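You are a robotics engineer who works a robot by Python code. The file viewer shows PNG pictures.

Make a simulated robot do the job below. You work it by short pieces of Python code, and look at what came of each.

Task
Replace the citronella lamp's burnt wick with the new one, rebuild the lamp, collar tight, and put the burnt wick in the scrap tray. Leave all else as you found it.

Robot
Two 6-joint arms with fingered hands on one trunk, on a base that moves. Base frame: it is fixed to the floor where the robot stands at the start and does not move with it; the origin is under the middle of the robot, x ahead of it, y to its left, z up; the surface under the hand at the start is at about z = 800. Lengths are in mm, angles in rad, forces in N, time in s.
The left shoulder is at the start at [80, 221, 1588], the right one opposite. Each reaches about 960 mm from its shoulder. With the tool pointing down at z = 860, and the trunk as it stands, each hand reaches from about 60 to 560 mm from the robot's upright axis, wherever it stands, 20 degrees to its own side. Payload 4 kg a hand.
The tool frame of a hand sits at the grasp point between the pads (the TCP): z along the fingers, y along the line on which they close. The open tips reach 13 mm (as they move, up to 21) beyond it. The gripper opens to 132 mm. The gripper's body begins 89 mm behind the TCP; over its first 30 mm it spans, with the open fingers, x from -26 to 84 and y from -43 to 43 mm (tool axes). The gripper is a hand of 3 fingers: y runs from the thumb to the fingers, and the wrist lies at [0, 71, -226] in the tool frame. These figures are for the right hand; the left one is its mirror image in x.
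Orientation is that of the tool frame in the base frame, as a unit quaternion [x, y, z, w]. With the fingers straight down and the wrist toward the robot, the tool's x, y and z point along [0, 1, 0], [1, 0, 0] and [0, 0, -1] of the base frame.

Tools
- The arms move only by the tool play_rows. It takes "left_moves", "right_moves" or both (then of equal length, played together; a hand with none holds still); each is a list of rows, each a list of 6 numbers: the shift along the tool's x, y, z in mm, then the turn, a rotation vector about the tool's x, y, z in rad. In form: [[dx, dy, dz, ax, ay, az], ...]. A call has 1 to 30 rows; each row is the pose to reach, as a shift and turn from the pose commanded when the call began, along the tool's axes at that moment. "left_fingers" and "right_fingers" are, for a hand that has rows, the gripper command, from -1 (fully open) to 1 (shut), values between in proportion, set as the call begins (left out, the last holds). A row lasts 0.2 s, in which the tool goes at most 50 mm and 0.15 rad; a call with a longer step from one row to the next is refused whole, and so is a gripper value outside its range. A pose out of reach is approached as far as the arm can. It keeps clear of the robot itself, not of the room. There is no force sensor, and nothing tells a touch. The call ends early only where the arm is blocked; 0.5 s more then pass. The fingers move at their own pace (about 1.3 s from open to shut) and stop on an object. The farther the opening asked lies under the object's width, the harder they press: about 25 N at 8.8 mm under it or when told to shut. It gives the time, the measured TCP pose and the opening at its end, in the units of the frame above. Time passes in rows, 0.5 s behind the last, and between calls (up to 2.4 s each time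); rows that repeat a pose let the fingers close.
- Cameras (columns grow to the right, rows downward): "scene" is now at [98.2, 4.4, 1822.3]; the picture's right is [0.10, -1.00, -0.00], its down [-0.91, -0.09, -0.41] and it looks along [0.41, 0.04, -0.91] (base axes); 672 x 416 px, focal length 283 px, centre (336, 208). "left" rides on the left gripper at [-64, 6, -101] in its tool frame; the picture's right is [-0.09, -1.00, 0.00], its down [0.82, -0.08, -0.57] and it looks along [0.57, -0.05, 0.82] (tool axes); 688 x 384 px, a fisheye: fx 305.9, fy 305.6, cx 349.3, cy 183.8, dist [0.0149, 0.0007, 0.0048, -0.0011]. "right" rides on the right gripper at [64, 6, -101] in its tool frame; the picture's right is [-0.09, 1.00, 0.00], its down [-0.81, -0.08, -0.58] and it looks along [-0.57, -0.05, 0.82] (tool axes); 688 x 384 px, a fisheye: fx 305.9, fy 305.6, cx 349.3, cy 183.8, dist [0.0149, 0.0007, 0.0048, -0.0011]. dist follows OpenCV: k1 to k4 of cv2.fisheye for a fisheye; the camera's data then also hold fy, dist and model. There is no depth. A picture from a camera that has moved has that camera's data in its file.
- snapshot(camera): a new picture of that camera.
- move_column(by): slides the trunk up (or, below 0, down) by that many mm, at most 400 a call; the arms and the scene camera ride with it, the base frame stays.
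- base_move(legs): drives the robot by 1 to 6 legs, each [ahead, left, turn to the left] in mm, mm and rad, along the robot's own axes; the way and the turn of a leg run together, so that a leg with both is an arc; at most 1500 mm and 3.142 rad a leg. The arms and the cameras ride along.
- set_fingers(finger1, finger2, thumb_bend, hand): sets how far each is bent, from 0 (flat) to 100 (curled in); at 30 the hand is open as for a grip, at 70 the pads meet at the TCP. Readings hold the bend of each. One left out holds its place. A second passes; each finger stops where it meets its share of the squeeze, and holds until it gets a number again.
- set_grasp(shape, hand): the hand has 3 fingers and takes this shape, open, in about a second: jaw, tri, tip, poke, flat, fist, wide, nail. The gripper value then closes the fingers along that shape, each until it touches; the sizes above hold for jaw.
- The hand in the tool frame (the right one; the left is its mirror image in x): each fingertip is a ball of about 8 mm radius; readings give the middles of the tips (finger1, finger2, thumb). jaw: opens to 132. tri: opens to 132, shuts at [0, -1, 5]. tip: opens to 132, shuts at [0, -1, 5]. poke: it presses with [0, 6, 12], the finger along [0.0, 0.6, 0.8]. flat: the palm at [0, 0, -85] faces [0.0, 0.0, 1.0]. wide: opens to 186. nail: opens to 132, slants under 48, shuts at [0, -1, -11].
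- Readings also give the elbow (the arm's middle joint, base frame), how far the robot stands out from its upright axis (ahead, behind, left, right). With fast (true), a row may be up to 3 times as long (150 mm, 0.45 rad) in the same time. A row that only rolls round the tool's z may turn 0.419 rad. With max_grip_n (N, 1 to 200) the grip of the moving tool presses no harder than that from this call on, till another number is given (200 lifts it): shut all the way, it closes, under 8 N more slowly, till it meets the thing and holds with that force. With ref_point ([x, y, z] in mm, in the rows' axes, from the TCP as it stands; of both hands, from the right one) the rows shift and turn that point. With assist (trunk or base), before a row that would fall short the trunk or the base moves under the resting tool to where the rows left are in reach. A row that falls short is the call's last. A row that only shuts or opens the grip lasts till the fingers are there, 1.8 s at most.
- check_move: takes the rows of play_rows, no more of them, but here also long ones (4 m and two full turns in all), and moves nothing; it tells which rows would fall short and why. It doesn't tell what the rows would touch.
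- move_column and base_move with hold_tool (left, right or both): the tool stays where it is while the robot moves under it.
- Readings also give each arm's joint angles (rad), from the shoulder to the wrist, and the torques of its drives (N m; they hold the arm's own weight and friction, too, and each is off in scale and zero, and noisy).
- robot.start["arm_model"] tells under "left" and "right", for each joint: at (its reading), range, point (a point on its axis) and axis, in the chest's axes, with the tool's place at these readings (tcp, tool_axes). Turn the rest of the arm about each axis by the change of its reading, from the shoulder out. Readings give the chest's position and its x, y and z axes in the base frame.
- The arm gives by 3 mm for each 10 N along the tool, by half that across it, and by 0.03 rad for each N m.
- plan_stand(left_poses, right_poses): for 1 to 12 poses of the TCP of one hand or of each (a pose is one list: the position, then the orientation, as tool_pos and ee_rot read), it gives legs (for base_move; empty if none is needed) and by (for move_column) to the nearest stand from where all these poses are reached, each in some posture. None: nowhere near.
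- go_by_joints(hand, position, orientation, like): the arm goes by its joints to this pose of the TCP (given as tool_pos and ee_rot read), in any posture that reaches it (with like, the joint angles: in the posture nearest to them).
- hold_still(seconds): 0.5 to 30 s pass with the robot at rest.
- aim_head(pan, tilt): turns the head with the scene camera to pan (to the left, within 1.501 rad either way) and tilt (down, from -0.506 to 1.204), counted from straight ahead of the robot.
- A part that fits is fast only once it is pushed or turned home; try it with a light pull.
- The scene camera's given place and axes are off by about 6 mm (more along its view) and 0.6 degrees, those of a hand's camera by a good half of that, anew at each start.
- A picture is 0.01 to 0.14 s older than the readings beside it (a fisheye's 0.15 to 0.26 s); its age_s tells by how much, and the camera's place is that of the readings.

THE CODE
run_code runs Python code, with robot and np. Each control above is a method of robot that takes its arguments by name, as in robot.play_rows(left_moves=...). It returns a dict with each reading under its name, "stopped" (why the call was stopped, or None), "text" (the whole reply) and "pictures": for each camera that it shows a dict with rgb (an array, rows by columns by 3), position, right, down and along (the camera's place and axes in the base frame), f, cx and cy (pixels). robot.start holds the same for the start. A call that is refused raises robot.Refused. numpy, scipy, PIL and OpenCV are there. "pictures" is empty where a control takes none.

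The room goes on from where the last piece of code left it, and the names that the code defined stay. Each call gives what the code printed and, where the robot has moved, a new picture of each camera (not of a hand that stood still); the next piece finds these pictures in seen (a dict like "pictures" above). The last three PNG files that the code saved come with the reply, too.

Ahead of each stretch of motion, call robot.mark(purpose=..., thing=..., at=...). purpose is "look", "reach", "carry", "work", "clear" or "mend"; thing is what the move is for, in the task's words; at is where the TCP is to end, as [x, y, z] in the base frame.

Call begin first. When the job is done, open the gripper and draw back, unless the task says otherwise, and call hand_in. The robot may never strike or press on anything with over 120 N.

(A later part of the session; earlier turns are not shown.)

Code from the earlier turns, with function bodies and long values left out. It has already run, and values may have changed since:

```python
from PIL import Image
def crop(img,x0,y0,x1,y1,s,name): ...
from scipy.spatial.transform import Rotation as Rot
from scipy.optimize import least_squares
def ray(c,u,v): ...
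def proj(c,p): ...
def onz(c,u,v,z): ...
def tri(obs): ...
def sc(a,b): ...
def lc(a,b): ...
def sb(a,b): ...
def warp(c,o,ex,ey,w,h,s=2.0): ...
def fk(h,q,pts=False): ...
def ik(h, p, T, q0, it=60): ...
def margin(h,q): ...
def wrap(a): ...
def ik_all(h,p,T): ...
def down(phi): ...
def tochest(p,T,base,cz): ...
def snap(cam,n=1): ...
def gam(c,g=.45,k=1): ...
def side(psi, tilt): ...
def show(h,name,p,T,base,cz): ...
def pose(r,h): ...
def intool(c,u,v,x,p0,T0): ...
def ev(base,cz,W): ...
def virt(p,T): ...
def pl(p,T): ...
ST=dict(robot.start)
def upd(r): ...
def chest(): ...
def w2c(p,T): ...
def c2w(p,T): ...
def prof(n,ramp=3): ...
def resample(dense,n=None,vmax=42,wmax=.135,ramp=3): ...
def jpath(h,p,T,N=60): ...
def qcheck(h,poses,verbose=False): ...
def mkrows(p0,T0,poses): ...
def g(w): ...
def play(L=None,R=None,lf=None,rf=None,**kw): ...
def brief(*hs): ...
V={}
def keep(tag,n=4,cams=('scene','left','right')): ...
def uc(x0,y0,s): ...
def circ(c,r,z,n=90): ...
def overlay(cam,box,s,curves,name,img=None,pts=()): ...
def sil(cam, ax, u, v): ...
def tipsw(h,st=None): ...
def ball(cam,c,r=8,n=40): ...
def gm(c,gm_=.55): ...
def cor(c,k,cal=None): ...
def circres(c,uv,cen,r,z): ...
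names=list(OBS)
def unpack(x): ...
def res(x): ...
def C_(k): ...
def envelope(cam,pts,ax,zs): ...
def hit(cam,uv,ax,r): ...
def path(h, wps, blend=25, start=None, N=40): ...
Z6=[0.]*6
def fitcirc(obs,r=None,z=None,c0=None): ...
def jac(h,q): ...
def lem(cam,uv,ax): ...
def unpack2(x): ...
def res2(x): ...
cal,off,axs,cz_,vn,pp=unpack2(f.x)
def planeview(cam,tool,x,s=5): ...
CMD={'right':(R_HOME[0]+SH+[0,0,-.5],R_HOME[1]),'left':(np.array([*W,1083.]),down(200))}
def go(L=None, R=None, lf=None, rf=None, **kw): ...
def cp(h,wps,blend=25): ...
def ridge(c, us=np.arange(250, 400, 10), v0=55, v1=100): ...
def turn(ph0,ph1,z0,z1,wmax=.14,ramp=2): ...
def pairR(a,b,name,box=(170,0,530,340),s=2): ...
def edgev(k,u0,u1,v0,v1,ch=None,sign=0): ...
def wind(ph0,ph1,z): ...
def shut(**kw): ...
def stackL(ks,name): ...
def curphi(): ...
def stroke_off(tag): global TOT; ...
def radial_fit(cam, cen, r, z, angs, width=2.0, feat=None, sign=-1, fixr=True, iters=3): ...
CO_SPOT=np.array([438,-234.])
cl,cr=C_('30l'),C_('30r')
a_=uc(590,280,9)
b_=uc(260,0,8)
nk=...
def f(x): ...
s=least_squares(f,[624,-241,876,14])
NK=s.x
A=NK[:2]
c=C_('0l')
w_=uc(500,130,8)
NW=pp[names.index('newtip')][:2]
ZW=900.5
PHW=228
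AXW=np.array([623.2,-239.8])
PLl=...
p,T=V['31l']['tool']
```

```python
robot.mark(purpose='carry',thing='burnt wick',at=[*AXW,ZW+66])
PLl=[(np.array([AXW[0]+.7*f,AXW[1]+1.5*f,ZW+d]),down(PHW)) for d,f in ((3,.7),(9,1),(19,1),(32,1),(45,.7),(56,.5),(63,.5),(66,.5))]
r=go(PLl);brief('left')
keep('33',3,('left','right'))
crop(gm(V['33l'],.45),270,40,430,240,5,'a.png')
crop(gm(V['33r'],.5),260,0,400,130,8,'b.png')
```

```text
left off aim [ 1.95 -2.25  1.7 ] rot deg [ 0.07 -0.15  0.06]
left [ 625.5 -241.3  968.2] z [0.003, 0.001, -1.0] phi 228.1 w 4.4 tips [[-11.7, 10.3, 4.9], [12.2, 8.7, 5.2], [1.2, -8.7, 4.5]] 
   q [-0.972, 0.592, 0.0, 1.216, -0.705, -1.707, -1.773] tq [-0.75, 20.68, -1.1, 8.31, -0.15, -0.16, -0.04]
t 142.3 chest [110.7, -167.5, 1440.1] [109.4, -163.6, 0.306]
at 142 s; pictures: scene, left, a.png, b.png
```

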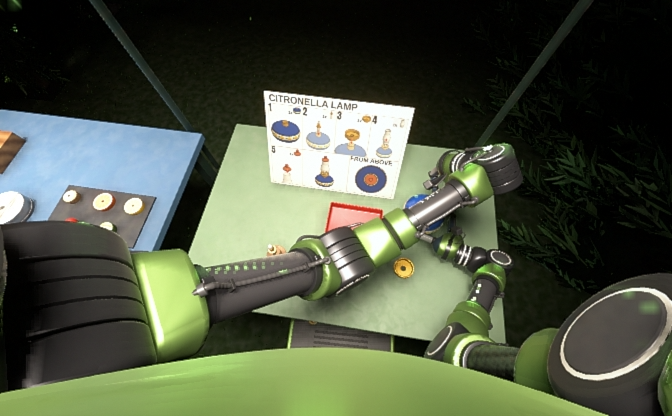

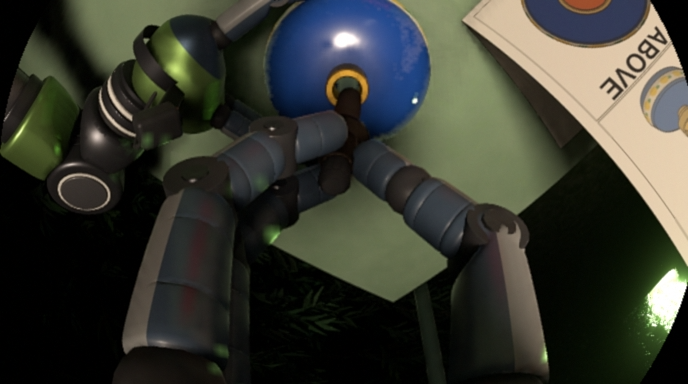

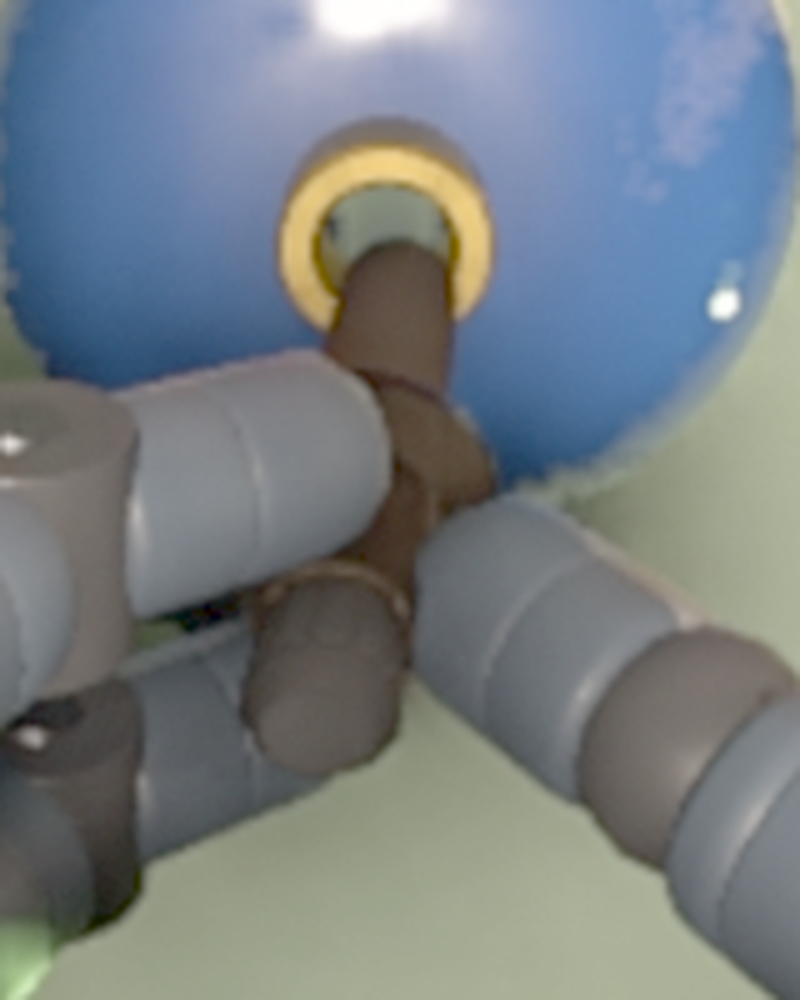

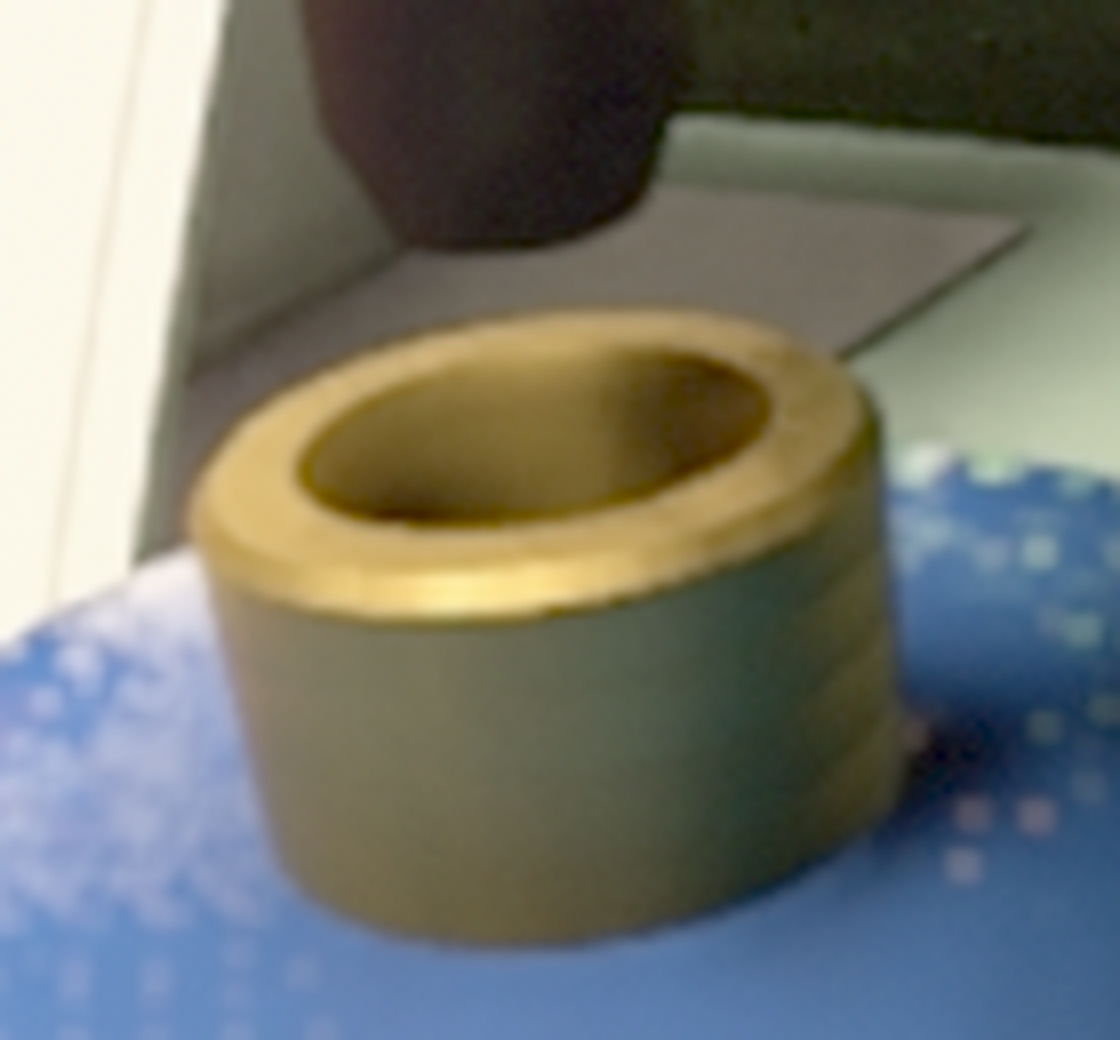

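```python
c1,c2=C_('10l'),C_('30r')
print('far-left',tri([(c1,645,68),(C_('5r'),113,88)]),'near-left',tri([(c1,527,-3),(C_('5r'),23,160)]),'near-right',tri([(c1,438,216),(C_('5r'),40,230)]))
c=C_('2l');print([onz(c,*uv,826) for uv in [(240,101),(336,131),(380,3)]])
cs=C_('30s') if '30s' in V else C_('29s');TC=np.array([onz(cs,*uv,826) for uv in [(331,203.5),(383,210),(379,249.5),(324,242)]]);print(TC,TC.mean(0))
def tilted(phi,th):
    T=down(phi);return T@Rot.from_rotvec([-np.radians(th),0,0]).as_matrix()
print(tilted(275,48))
u=np.array([.25,-.968]);TRAY=TC.mean(0)[:2]
PT=np.r_[TRAY-12*u,859.]
PLl=resample(cp('left',[([*AXW,978],down(PHW)),(PT+[8,0,75],tilted(270,40)),(PT,tilted(275,48))],[10,50]),vmax=28,wmax=.11,ramp=3)
print(len(PLl),qcheck('left',PLl,True))
print(robot.check_move(left_moves=mkrows(*CMD['left'],PLl))['text'])
for p,T in PLl: print(np.round(p+76*T[:,2]),np.round(p+T@[0,71,-226]))
```

```text
far-left (array([547.32,  47.19, 829.25]), [np.float64(2.3459158436982337), np.float64(2.345915843698165)]) near-left (array([423.71,  15.92, 831.03]), [np.float64(2.1968431399695905), np.float64(2.1968431399698267)]) near-right (array([ 463.43, -147.23,  830.63]), [np.float64(1.5184548947740495), np.float64(1.518454894774075)])
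[array([ 460.99, -138.22,  826.  ]), array([ 586.71, -115.6 ,  826.  ]), array([548.99,  45.5 , 826.  ])]
[[ 542.13   42.34  826.  ]
 [ 586.11 -120.02  826.  ]
 [ 458.7  -152.3   826.  ]
 [ 415.07    9.79  826.  ]] [500.5  -55.05 826.  ]
[[ 1.    0.06  0.06]
 [ 0.09 -0.67 -0.74]
 [ 0.    0.74 -0.67]]
[ 623. -239.  973.] [-0. -0. -1.] [-0.97  0.6   1.22 -0.7  -1.72 -1.78] 0.29
[ 617. -229.  976.] [-0.01 -0.04 -1.  ] [-0.95  0.57  1.28 -0.67 -1.75 -1.78] 0.26
[ 608. -214.  972.] [-0.03 -0.09 -1.  ] [-0.91  0.52  1.36 -0.62 -1.79 -1.76] 0.22
[ 595. -193.  968.] [-0.05 -0.16 -0.99] [-0.86  0.46  1.46 -0.55 -1.83 -1.73] 0.18
[ 583. -172.  963.] [-0.06 -0.24 -0.97] [-0.81  0.39  1.55 -0.48 -1.86 -1.7 ] 0.15
[ 570. -152.  958.] [-0.06 -0.31 -0.95] [-0.75  0.33  1.63 -0.41 -1.89 -1.66] 0.12
[ 558. -131.  954.] [-0.06 -0.38 -0.92] [-0.69  0.27  1.7  -0.33 -1.91 -1.62] 0.1
[ 545. -110.  949.] [-0.06 -0.45 -0.89] [-0.62  0.22  1.76 -0.25 -1.92 -1.59] 0.09
[533. -89. 944.] [-0.05 -0.51 -0.86] [-0.54  0.16  1.8  -0.17 -1.93 -1.56] 0.08
[521. -70. 938.] [-0.03 -0.57 -0.82] [-0.46  0.11  1.84 -0.09 -1.92 -1.54] 0.08
[510. -53. 923.] [-0.   -0.64 -0.77] [-0.39  0.05  1.84 -0.01 -1.88 -1.51] 0.12
[502. -44. 899.] [ 0.03 -0.69 -0.72] [-0.33  0.01  1.8   0.06 -1.81 -1.5 ] 0.2
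[500. -43. 879.] [ 0.05 -0.72 -0.7 ] [-0.3  -0.01  1.76  0.1  -1.74 -1.49] 0.27
[498. -43. 866.] [ 0.06 -0.73 -0.68] [-0.29 -0.02  1.72  0.13 -1.69 -1.49] 0.32
[498. -43. 859.] [ 0.06 -0.74 -0.67] [-0.28 -0.03  1.7   0.14 -1.67 -1.49] 0.34
15 0.07914798318232363
every row is in reach
left fingertips at the last pose, as now bent (base frame): [[488.0, -56.0, 863.0], [512.0, -54.0, 863.0], [499.0, -42.0, 850.0]]
[ 623. -239.  897.] [ 576. -291. 1199.]
[ 616. -232.  900.] [ 574. -276. 1204.]
[ 605. -221.  896.] [ 572. -250. 1204.]
[ 592. -205.  893.] [ 568. -215. 1202.]
[ 578. -190.  889.] [ 563. -180. 1199.]
[ 565. -175.  886.] [ 557. -144. 1195.]
[ 553. -160.  883.] [ 550. -107. 1189.]
[ 541. -144.  881.] [ 541.  -70. 1182.]
[ 529. -128.  879.] [ 532.  -33. 1174.]
[ 519. -113.  875.] [ 521.    3. 1163.]
[ 510. -102.  864.] [ 509.   36. 1142.]
[504. -97. 844.] [ 498.   60. 1112.]
[503. -98. 826.] [ 492.   69. 1087.]
[503. -99. 814.] [ 489.   74. 1071.]
[ 502. -100.  808.] [ 487.   77. 1063.]
at 142 s; pictures: scene
```

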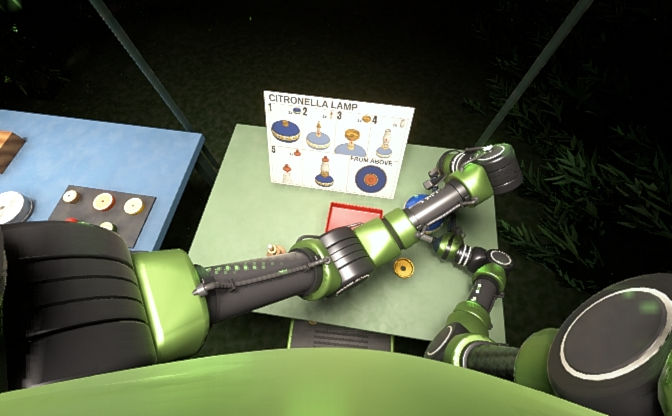

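```python
TRAY=np.array([504,-51.]);PT=np.r_[TRAY-12*u,858.]
PLl=resample(cp('left',[([*AXW,978],down(PHW)),(PT+[8,0,75],tilted(270,40)),(PT,tilted(275,48))],[10,50]),vmax=28,wmax=.11,ramp=3)
robot.mark(purpose='carry',thing='burnt wick',at=PT.tolist())
r=go(PLl);brief('left')
keep('34',3)
crop(gm(V['34l'],.55),200,0,520,280,3,'a.png')
crop(gm(V['34r'],.6),0,40,220,290,4,'b.png')
```

```text
left off aim [ 1.7  -0.22  0.5 ] rot deg [ 0.05  0.09 -0.02]
left [502.7 -39.6 858.5] z [0.064, -0.74, -0.67] phi 275.1 w 4.0 tips [[-12.2, 8.5, 3.3], [12.2, 8.7, 5.2], [-0.4, -8.8, 3.6]] 
   q [-0.274, -0.024, 0.0, 1.7, 0.141, -1.667, -1.501] tq [-1.12, 8.07, -0.68, 7.38, 0.62, -0.09, 0.04]
t 146.1 chest [110.2, -167.0, 1439.8] [109.4, -163.6, 0.306]
at 146 s; pictures: scene, left, a.png, b.png
```

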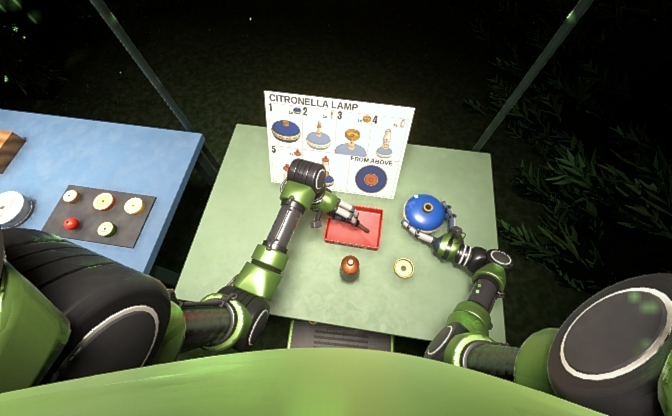

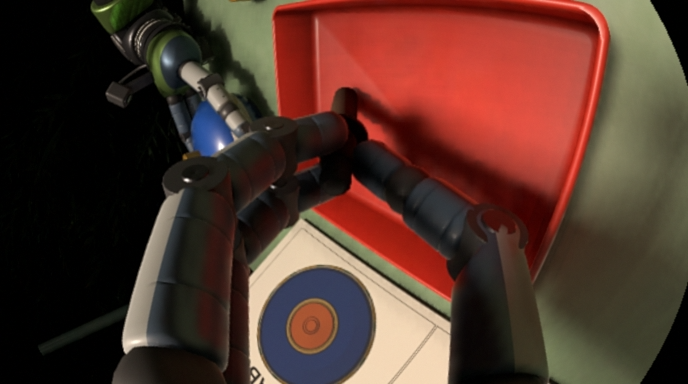

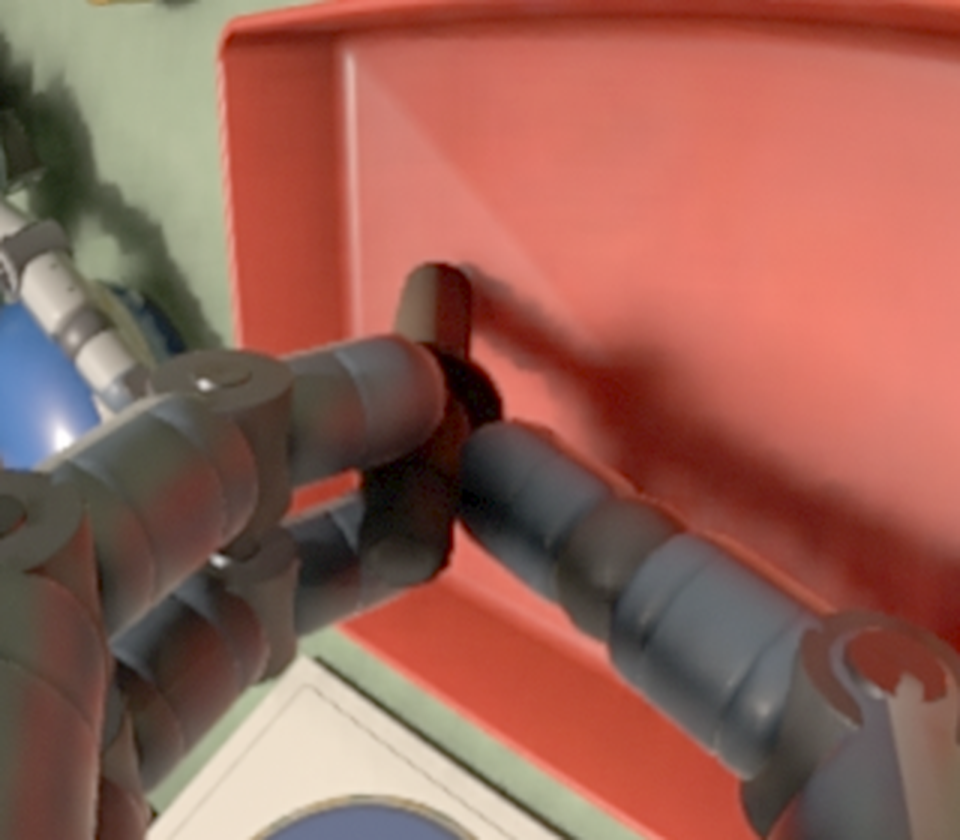

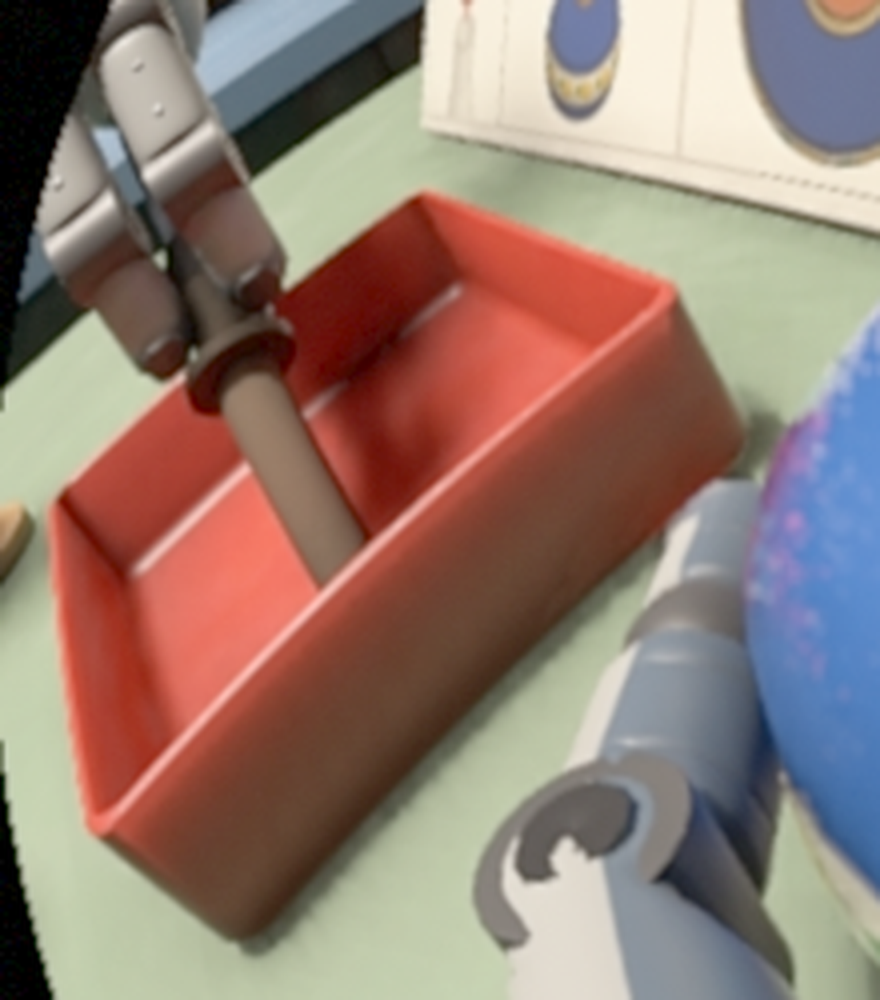

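```python
robot.mark(purpose='clear',thing='burnt wick',at=PT.tolist())
r=upd(robot.play_rows(left_moves=[Z6],left_fingers=g(46)));brief('left')
keep('35',3,('left','right'))
crop(gm(V['35l'],.55),200,0,520,280,3,'a.png')
crop(gm(V['35r'],.6),0,40,220,290,4,'b.png')
```

```text
left [502.6 -39.6 858.3] z [0.063, -0.74, -0.67] phi 274.9 w 45.6 tips [[-12.1, 30.3, 4.9], [12.5, 31.1, 5.8], [-0.6, -31.7, 3.6]] 
   q [-0.274, -0.024, 0.0, 1.702, 0.14, -1.667, -1.499] tq [-0.52, 9.08, -1.2, 8.04, 0.66, -0.12, 0.11]
t 147.0 chest [110.2, -167.0, 1439.8] [109.4, -163.6, 0.306]
at 147 s; pictures: scene, left, a.png, b.png
```

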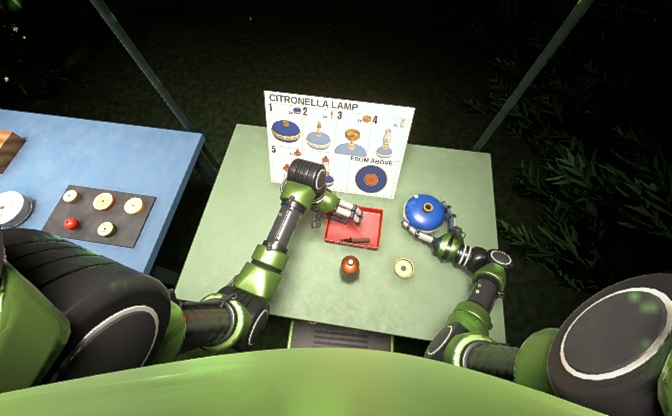

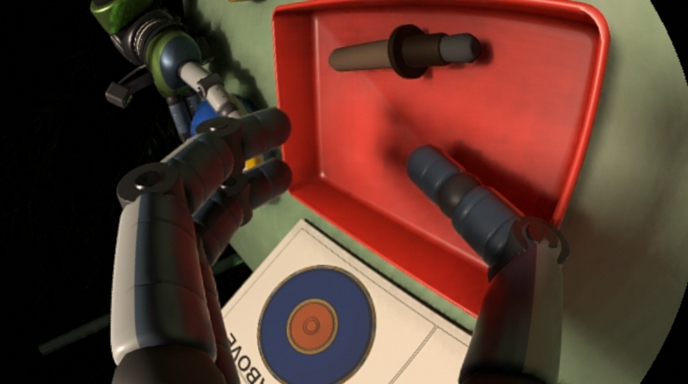

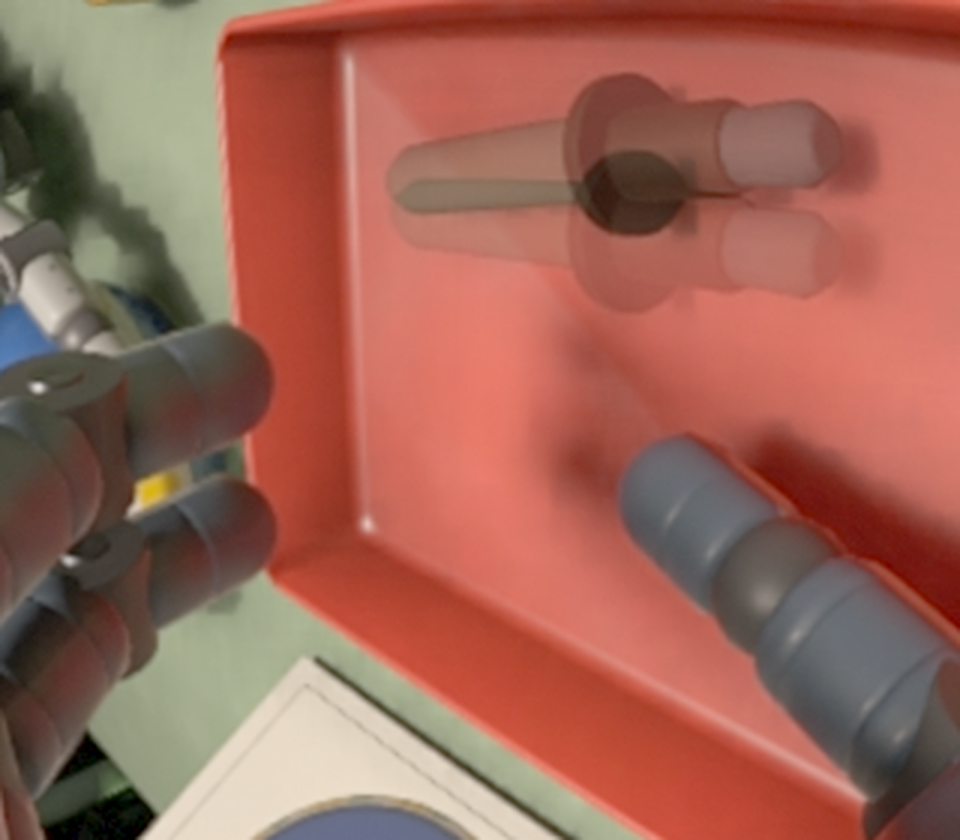

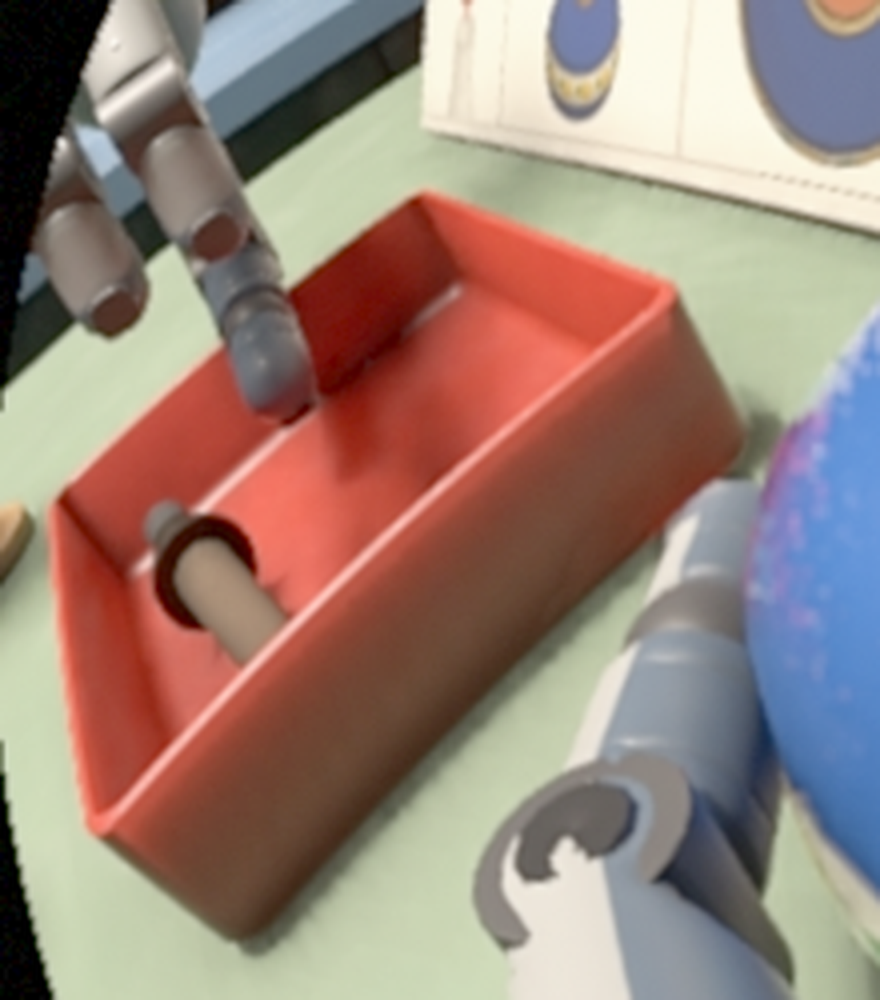

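```python
NW=np.array([328.3,133.2]);PHN=238;ZN=886.
PLl=resample(cp('left',[(PT+[-4,14,55],tilted(272,42)),([*NW,965],down(PHN)),([*NW,925],down(PHN))],[35,25]),vmax=34,wmax=.13,ramp=3)
print(len(PLl),qcheck('left',PLl,True))
ck=robot.check_move(left_moves=mkrows(*CMD['left'],PLl+[(np.array([*NW,ZN]),down(PHN)),(np.array([*NW,965]),down(PHN))]))['text'];print(ck)
if ck.startswith('every'):
    robot.mark(purpose='reach',thing='new wick',at=[*NW,ZN])
    r=go(PLl);brief('left');keep('36',3)
    p,T=V['36l']['tool']
    overlay(C_('36l'),(280,40,420,200),7,[circ(p,12.2,869),circ(p,7,886.5),circ(p,17.3,845)],'a.png',gm(V['36l'],.6))
```

```text
[500. -37. 866.] [ 0.06 -0.73 -0.68] [-0.27 -0.02  1.71  0.13 -1.69 -1.51] 0.31
[499. -33. 881.] [ 0.05 -0.71 -0.7 ] [-0.28 -0.01  1.76  0.1  -1.75 -1.51] 0.26
[494. -24. 903.] [ 0.03 -0.67 -0.74] [-0.29 -0.01  1.84  0.04 -1.83 -1.55] 0.18
[475.  -5. 919.] [-0.  -0.6 -0.8] [-0.29 -0.04  1.95 -0.06 -1.88 -1.64] 0.12
[453.  16. 926.] [-0.02 -0.52 -0.85] [-0.29 -0.09  2.04 -0.15 -1.89 -1.75] 0.12
[431.  37. 933.] [-0.04 -0.43 -0.9 ] [-0.29 -0.15  2.13 -0.24 -1.87 -1.86] 0.13
[409.  57. 940.] [-0.04 -0.34 -0.94] [-0.29 -0.21  2.22 -0.33 -1.84 -1.97] 0.17
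[387.  78. 947.] [-0.04 -0.25 -0.97] [-0.29 -0.28  2.3  -0.41 -1.78 -2.06] 0.22
[364.  99. 954.] [-0.03 -0.16 -0.99] [-0.29 -0.37  2.38 -0.47 -1.71 -2.15] 0.19
[342. 120. 960.] [-0.01 -0.06 -1.  ] [-0.28 -0.46  2.44 -0.53 -1.61 -2.22] 0.12
[329. 132. 949.] [-0. -0. -1.] [-0.27 -0.53  2.44 -0.56 -1.49 -2.23] 0.13
[328. 133. 933.] [-0. -0. -1.] [-0.27 -0.55  2.4  -0.57 -1.44 -2.21] 0.17
[328. 133. 925.] [-0. -0. -1.] [-0.27 -0.55  2.38 -0.57 -1.42 -2.19] 0.19
13 0.11871098077945486
every row is in reach
left fingertips at the last pose, as now bent (base frame): [[303.0, 112.0, 960.0], [323.0, 99.0, 959.0], [347.0, 159.0, 961.0]]
left off aim [ 1.  -2.2 -0.1] rot deg [-0.2  -0.3   0.06]
left [329.3 131.  924.9] z [0.005, -0.004, -1.0] phi 238.1 w 46.0 tips [[-12.1, 30.3, 4.9], [12.5, 31.1, 5.8], [-0.6, -31.7, 3.6]] 
   q [-0.276, -0.562, 0.0, 2.382, -0.567, -1.412, -2.183] tq [-0.98, -0.88, -0.9, 8.31, -0.14, 0.05, 0.07]
t 151.0 chest [108.3, -167.1, 1440.0] [109.4, -163.6, 0.306]
at 151 s; pictures: scene, left, a.png
```

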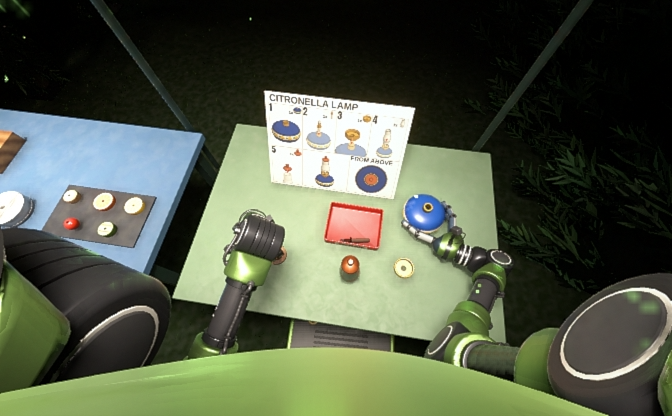

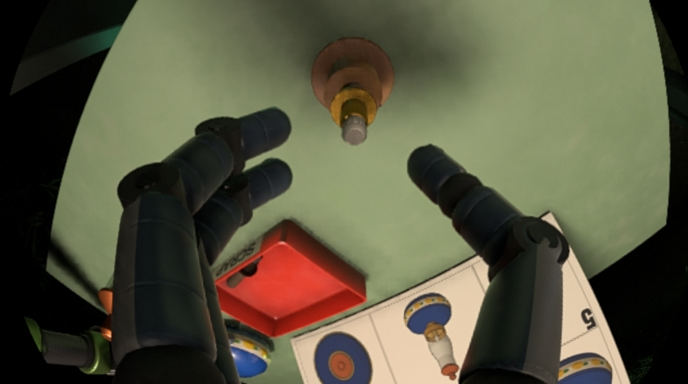

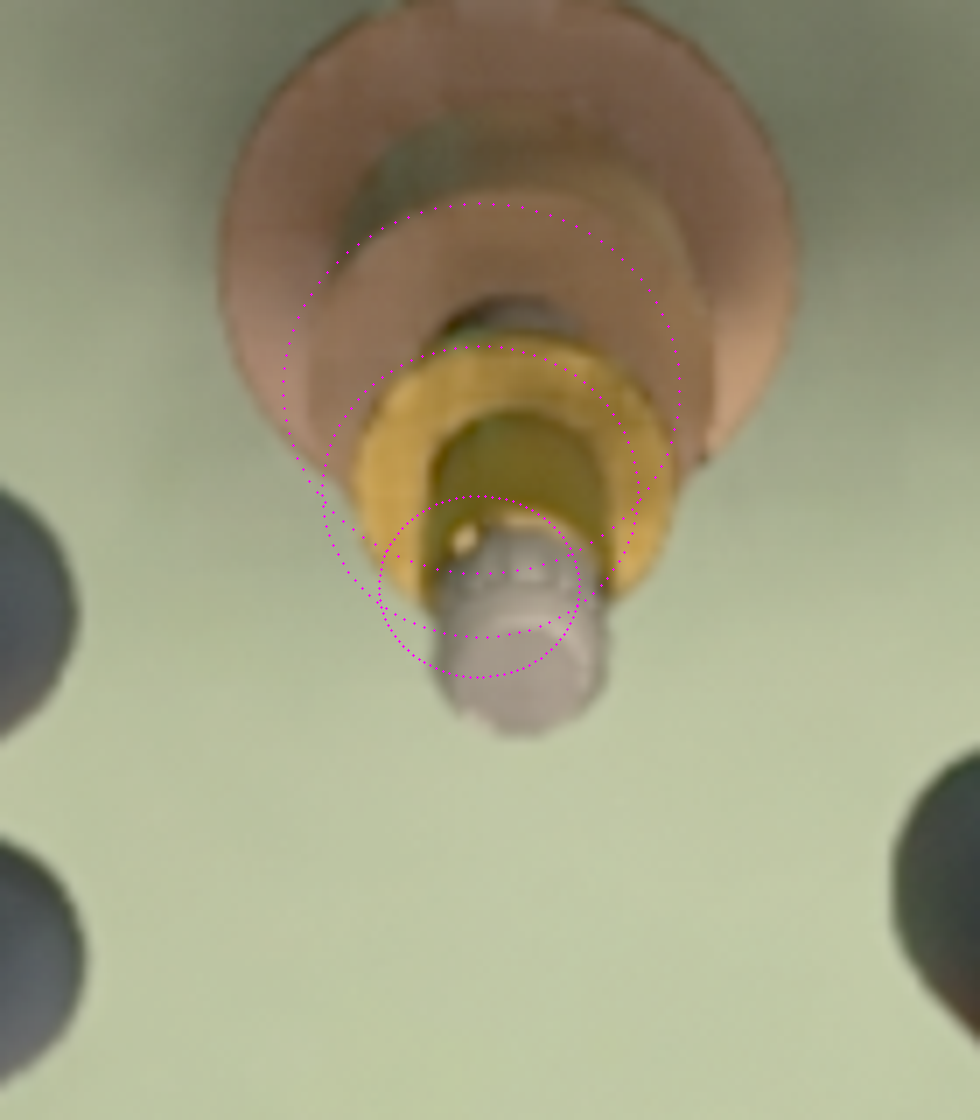

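```python
c=C_('36l');p,T=V['36l']['tool'];n_=uc(280,40,7)
fl=[(c,n_(*q)) for q in [(353,480),(372,410),(430,358),(515,342),(600,362),(655,415),(675,490),(660,555),(620,598),(400,585),(365,540)]]
for z in (868,870,872): 
    b=fitcirc(fl,z=z,c0=[*p[:2],z,12]);print(z,b,T.T@(b[0][:3]-p))
b=fitcirc(fl,z=870,c0=[*p[:2],870,12])[0];d=T.T@(b[:3]-p)
Tn=down(PHN);NW2=NW+(Tn@np.array([d[0]-0,d[1]-1.8,0]))[:2];print(NW2)
r=go([(np.array([*(NW+(NW2-NW)*f),z]),Tn) for f,z in ((.5,920),(1,910),(1,898),(1,890),(1,886.5))]);brief('left');keep('37',3,('left',))
p,T=V['37l']['tool'];q=p+T@[0,1.8,0]
overlay(C_('37l'),(280,60,420,220),7,[circ(q,12.2,p[2]-16.5),circ(q,7,p[2]+1.5)],'a.png',gm(V['37l'],.6));
```

```text
868 (array([330.48, 133.41, 868.  ,  12.48]), np.float64(0.19)) [-0.63 -2.69 56.9 ]
870 (array([329.76, 133.75, 870.  ,  12.32]), np.float64(0.19)) [-1.41 -2.59 54.89]
872 (array([329.04, 134.09, 872.  ,  12.16]), np.float64(0.19)) [-2.19 -2.5  52.89]
[329.43 137.67]
left off aim [ 1.37 -1.47  0.6 ] rot deg [-0.2  -0.3   0.06]
left [330.8 136.2 887.1] z [0.005, -0.004, -1.0] phi 238.1 w 46.0 tips [[-12.1, 30.3, 4.9], [12.5, 31.1, 5.8], [-0.6, -31.7, 3.6]] 
   q [-0.248, -0.567, 0.0, 2.276, -0.569, -1.304, -2.149] tq [-0.92, -2.49, -1.29, 8.46, -0.05, 0.23, 0.01]
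t 152.3 chest [108.3, -167.1, 1440.0] [109.4, -163.6, 0.306]
at 152 s; pictures: scene, left, a.png
```

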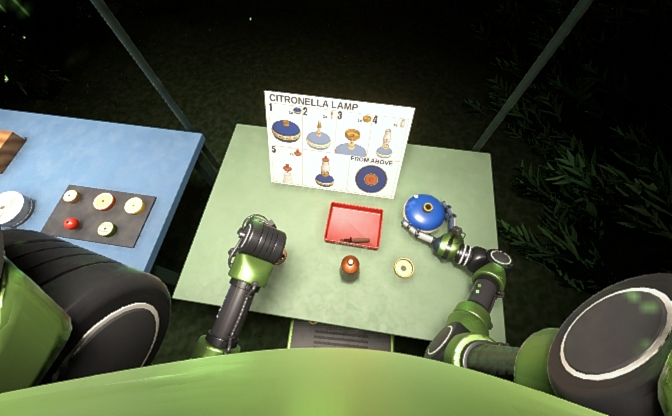

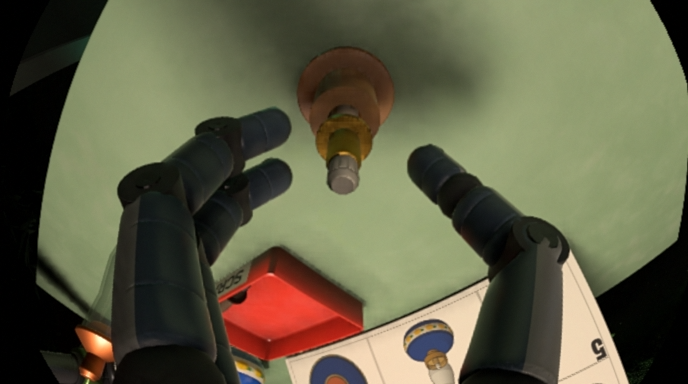

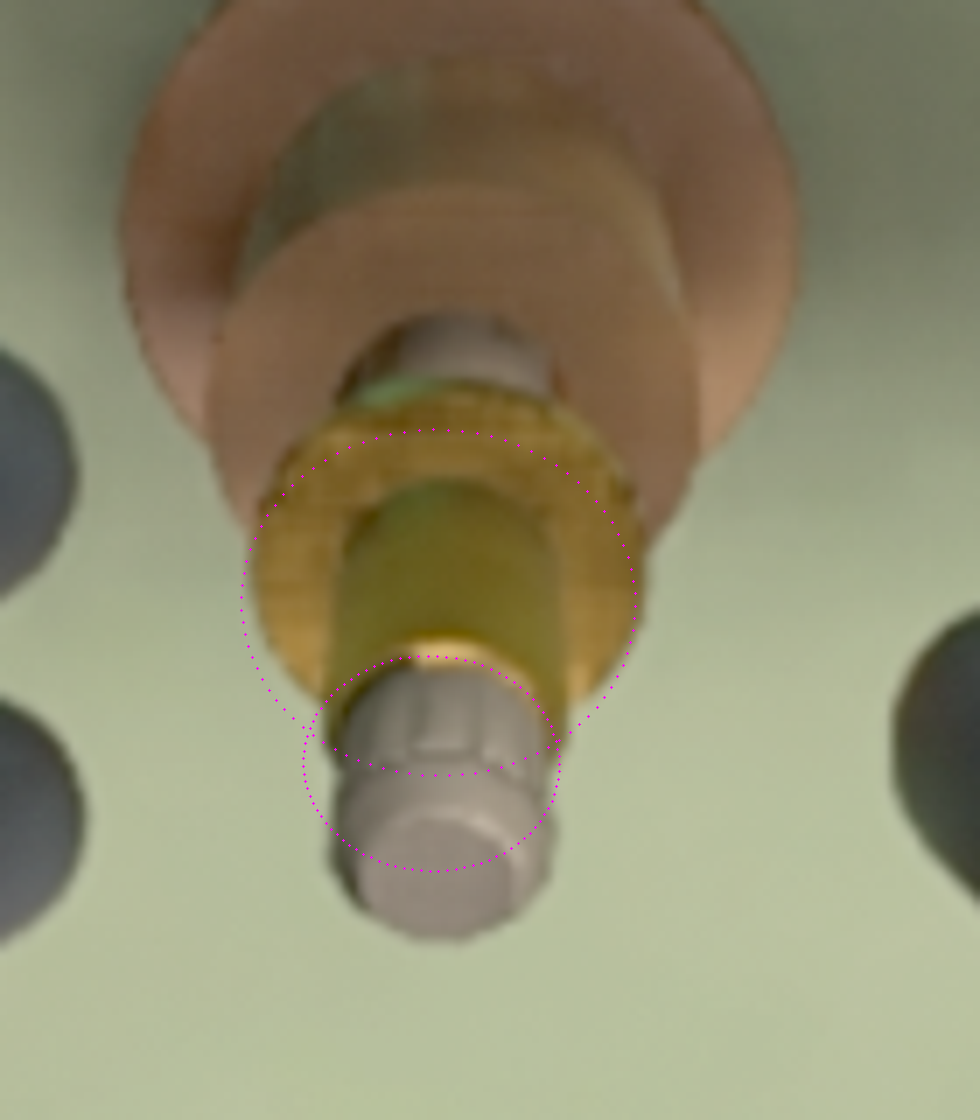

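```python
pc=CMD['left'][0]+Tn@[-.4,-.8,0];
r=go([(pc,Tn)]*5,lf=1,max_grip_n=9);brief('left');print(ST['left_bend'])
keep('38',3,('left',))
a=np.hstack([gm(V[k],.5)[30:220,280:420] for k in('37l','38l')]);Image.fromarray(a).resize((1400,950),Image.BICUBIC).save('a.png')
```

```text
left off aim [ 1.88 -1.16 -0.4 ] rot deg [-0.2  -0.3   0.06]
left [331.4 137.4 886.1] z [0.005, -0.004, -1.0] phi 238.1 w 4.2 tips [[-11.9, 11.4, 4.9], [11.7, 4.6, 4.0], [0.4, -10.7, 2.3]] 
   q [-0.243, -0.567, 0.0, 2.276, -0.567, -1.3, -2.15] tq [-1.3, -2.08, -0.79, 8.45, -0.1, 0.16, 0.1]
t 154.7 chest [108.3, -167.1, 1440.0] [109.4, -163.6, 0.306]
[68.0, 72.0, 68.0]
at 155 s; pictures: scene, left, a.png
```

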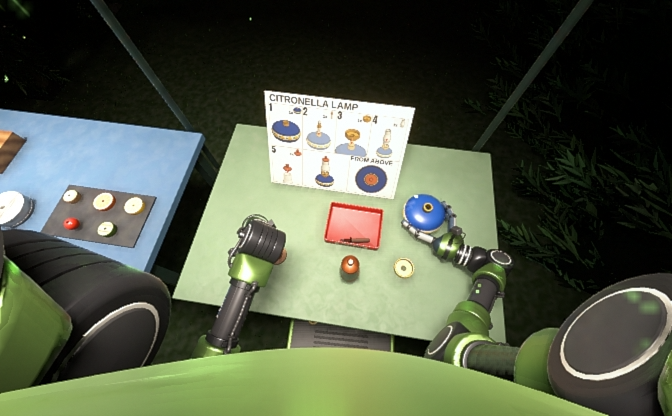

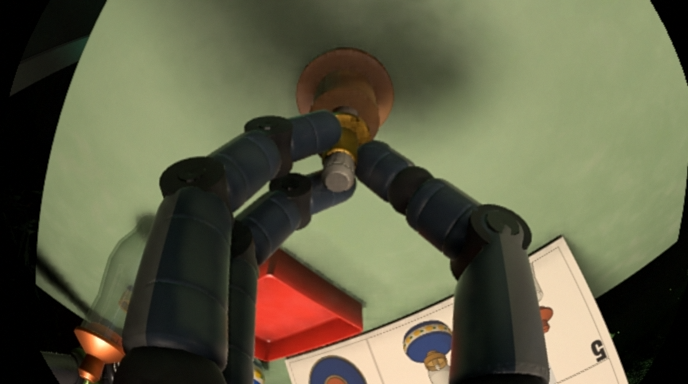

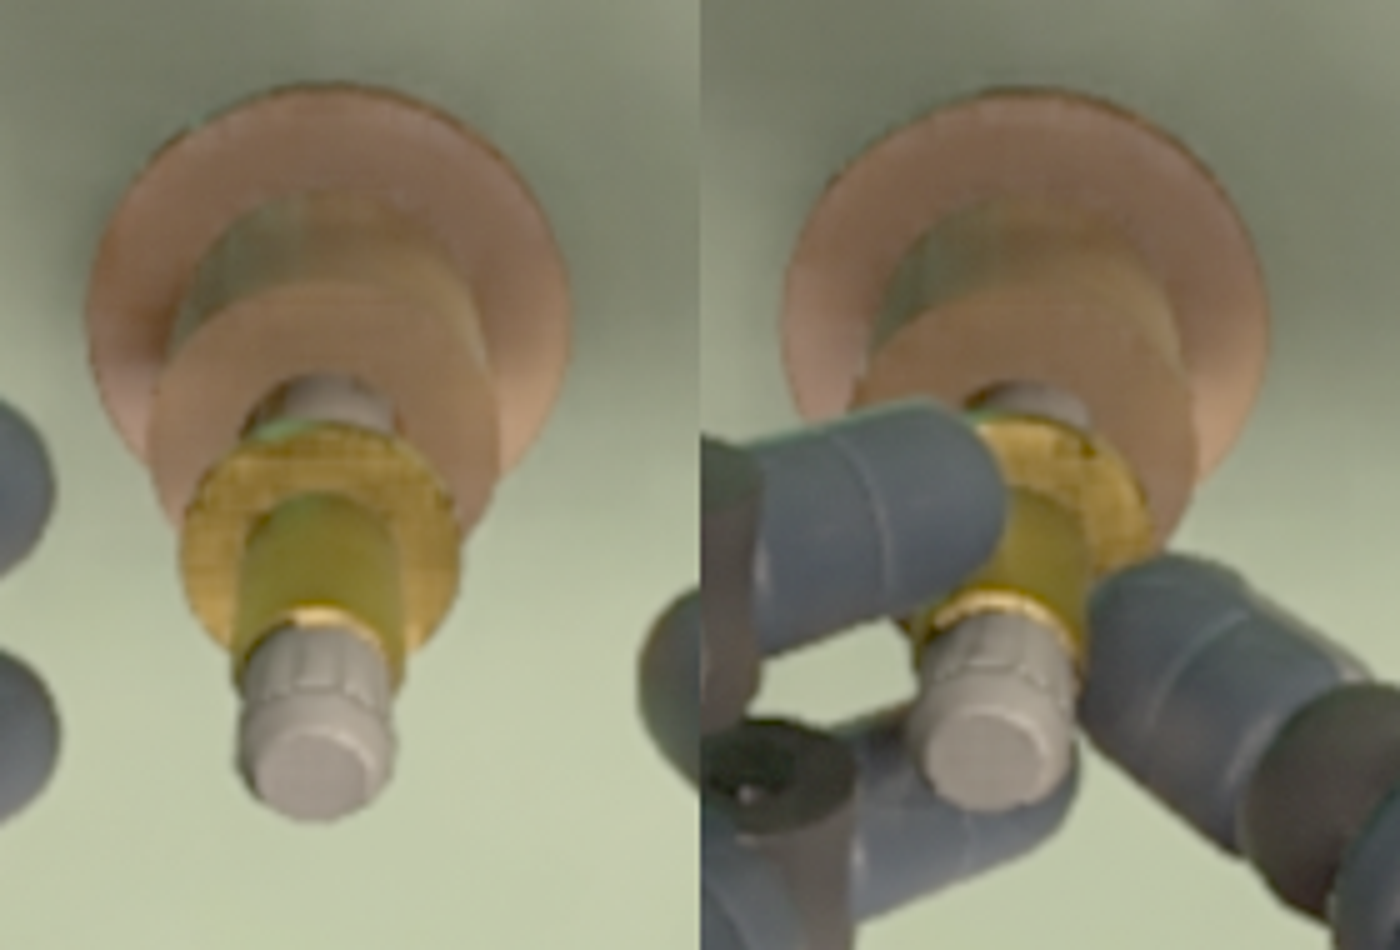

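```python
robot.mark(purpose='carry',thing='new wick',at=[*AXW,ZW])
r=go([(pc+[0,0,d],Tn) for d in (3,9,17,25,33,41,48,52)]);brief('left')
keep('39',3,('left','scene'))
a=np.hstack([gm(V[k],.5)[30:220,280:420] for k in('38l','39l')]);Image.fromarray(a).resize((1400,950),Image.BICUBIC).save('a.png')
```

```text
left off aim [ 3.18 -1.16 -0.9 ] rot deg [ 0.11 -0.03  0.06]
left [332.7 137.4 937.6] z [0.001, 0.002, -1.0] phi 238.1 w 4.1 tips [[-11.9, 11.4, 4.9], [11.7, 4.6, 4.0], [0.4, -10.7, 2.3]] 
   q [-0.251, -0.548, 0.0, 2.416, -0.56, -1.44, -2.232] tq [-1.31, -2.14, -0.75, 9.05, -0.11, 0.19, 0.08]
t 156.8 chest [108.3, -167.1, 1440.0] [109.4, -163.6, 0.306]
at 157 s; pictures: scene, left, a.png
```

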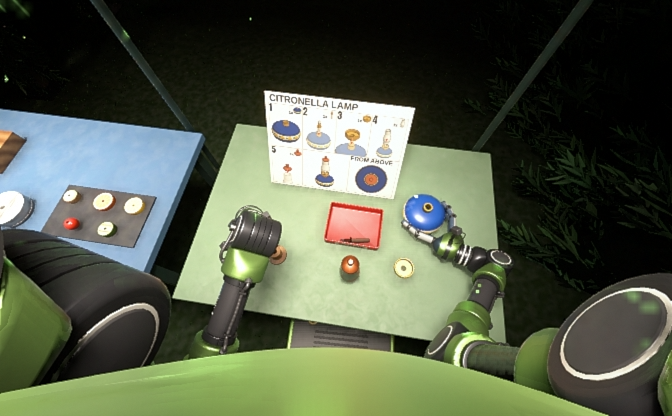

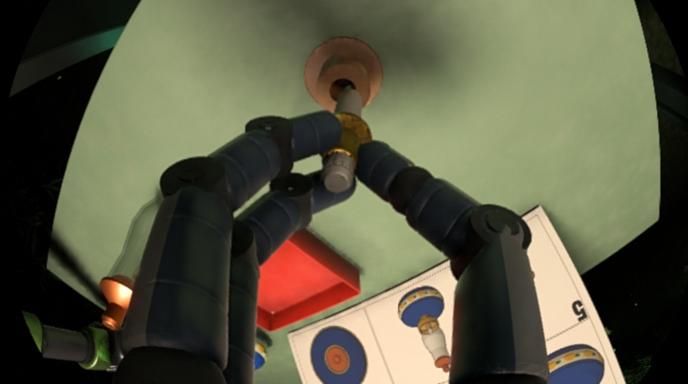

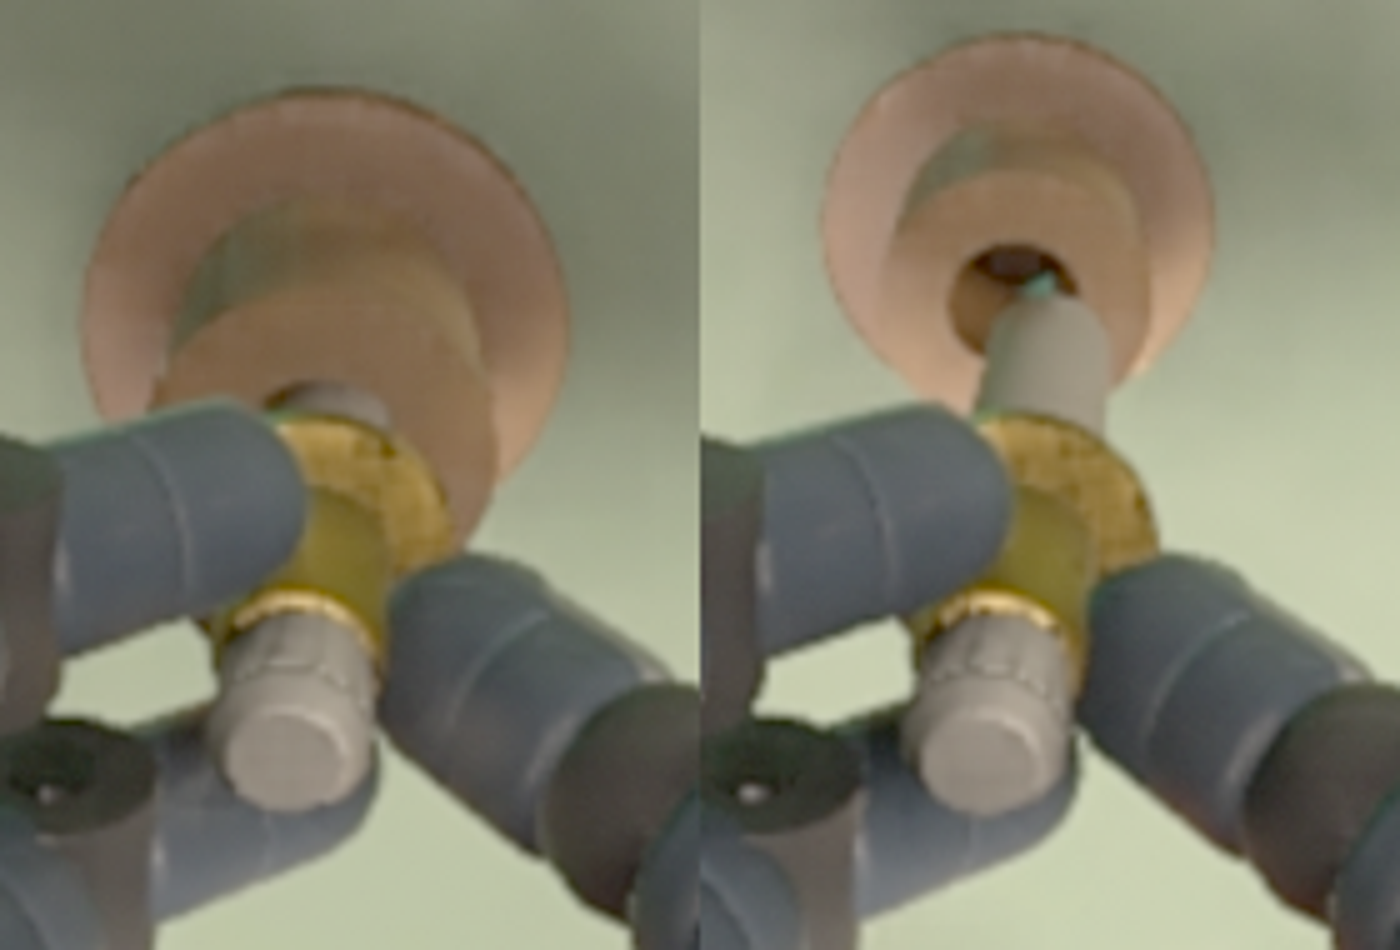

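```python
def tz(k,uv,z):
    c=C_(k);p,T=V[k]['tool'];o=T.T@(c['position']-p);d=T.T@ray(c,*uv);return o+d*(z-o[2])/d[2]
w9=lambda a,b:(280+(a-700)/5-.5,30+b/5-.5)
top=tz('39l',w9(977,762),-16);print('tip face',top,'same in 37',tz('37l',w9(1012,775),-16))
eL,eR=tz('39l',w9(990,350),72),tz('39l',w9(1109,350),72);print('tail sides',eL,eR,'front',tz('39l',w9(1050,293),72))
tail=np.array([tz('39l',w9(1050,293),72)[0]+7.3,(eL[1]+eR[1])/2,72]);print(tail)
print('burnt: sides',tz('33l',uc(270,40,5)(343,292),72),tz('33l',uc(270,40,5)(452,292),72),'front',tz('33l',uc(270,40,5)(398,241),72))
c=C_('33l');p,T=V['33l']['tool'];n3=uc(270,40,5)
b=fitcirc([(c,n3(*q)) for q in [(277,245),(300,180),(345,150),(390,142),(450,162),(485,205),(495,250),(478,300),(300,305)]],z=p[2]-1.5-87,c0=[*p[:2],880,14]);print('neck',b,T.T@(b[0][:3]-p),'cmd frame',np.array([AXW[0]+.35,AXW[1]+.75])+b[0][:2]-p[:2])
c=C_('31l');p,T=V['31l']['tool'];n3=uc(270,80,6)
b=fitcirc([(c,n3(*q)) for q in [(305,255),(360,188),(470,155),(580,195),(640,270),(652,335),(632,410)]],z=p[2]-21.5,c0=[*p[:2],880,14]);print('neck',b,T.T@(b[0][:3]-p),'cmd frame',AXW+b[0][:2]-p[:2])
```

```text
tip face [ -2.91   6.1  -16.  ] same in 37 [ -2.99   1.42 -16.  ]
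tail sides [-1.38  7.8  72.  ] [-2.64 -6.31 72.  ] front [-9.14  1.33 72.  ]
[-1.84  0.74 72.  ]
burnt: sides [-2.51  6.24 72.  ] [-3.65 -6.53 72.  ] front [-9.4   0.36 72.  ]
neck (array([ 622.3 , -239.94,  879.7 ,   13.84]), np.float64(0.1)) [-3.39  1.35 88.49] cmd frame [ 620.35 -237.69]
neck (array([ 623.47, -238.73,  880.6 ,   13.81]), np.float64(0.23)) [-2.16 -1.07 21.5 ] cmd frame [ 622.37 -237.53]
at 157 s; pictures: none, as the robot has not moved
```

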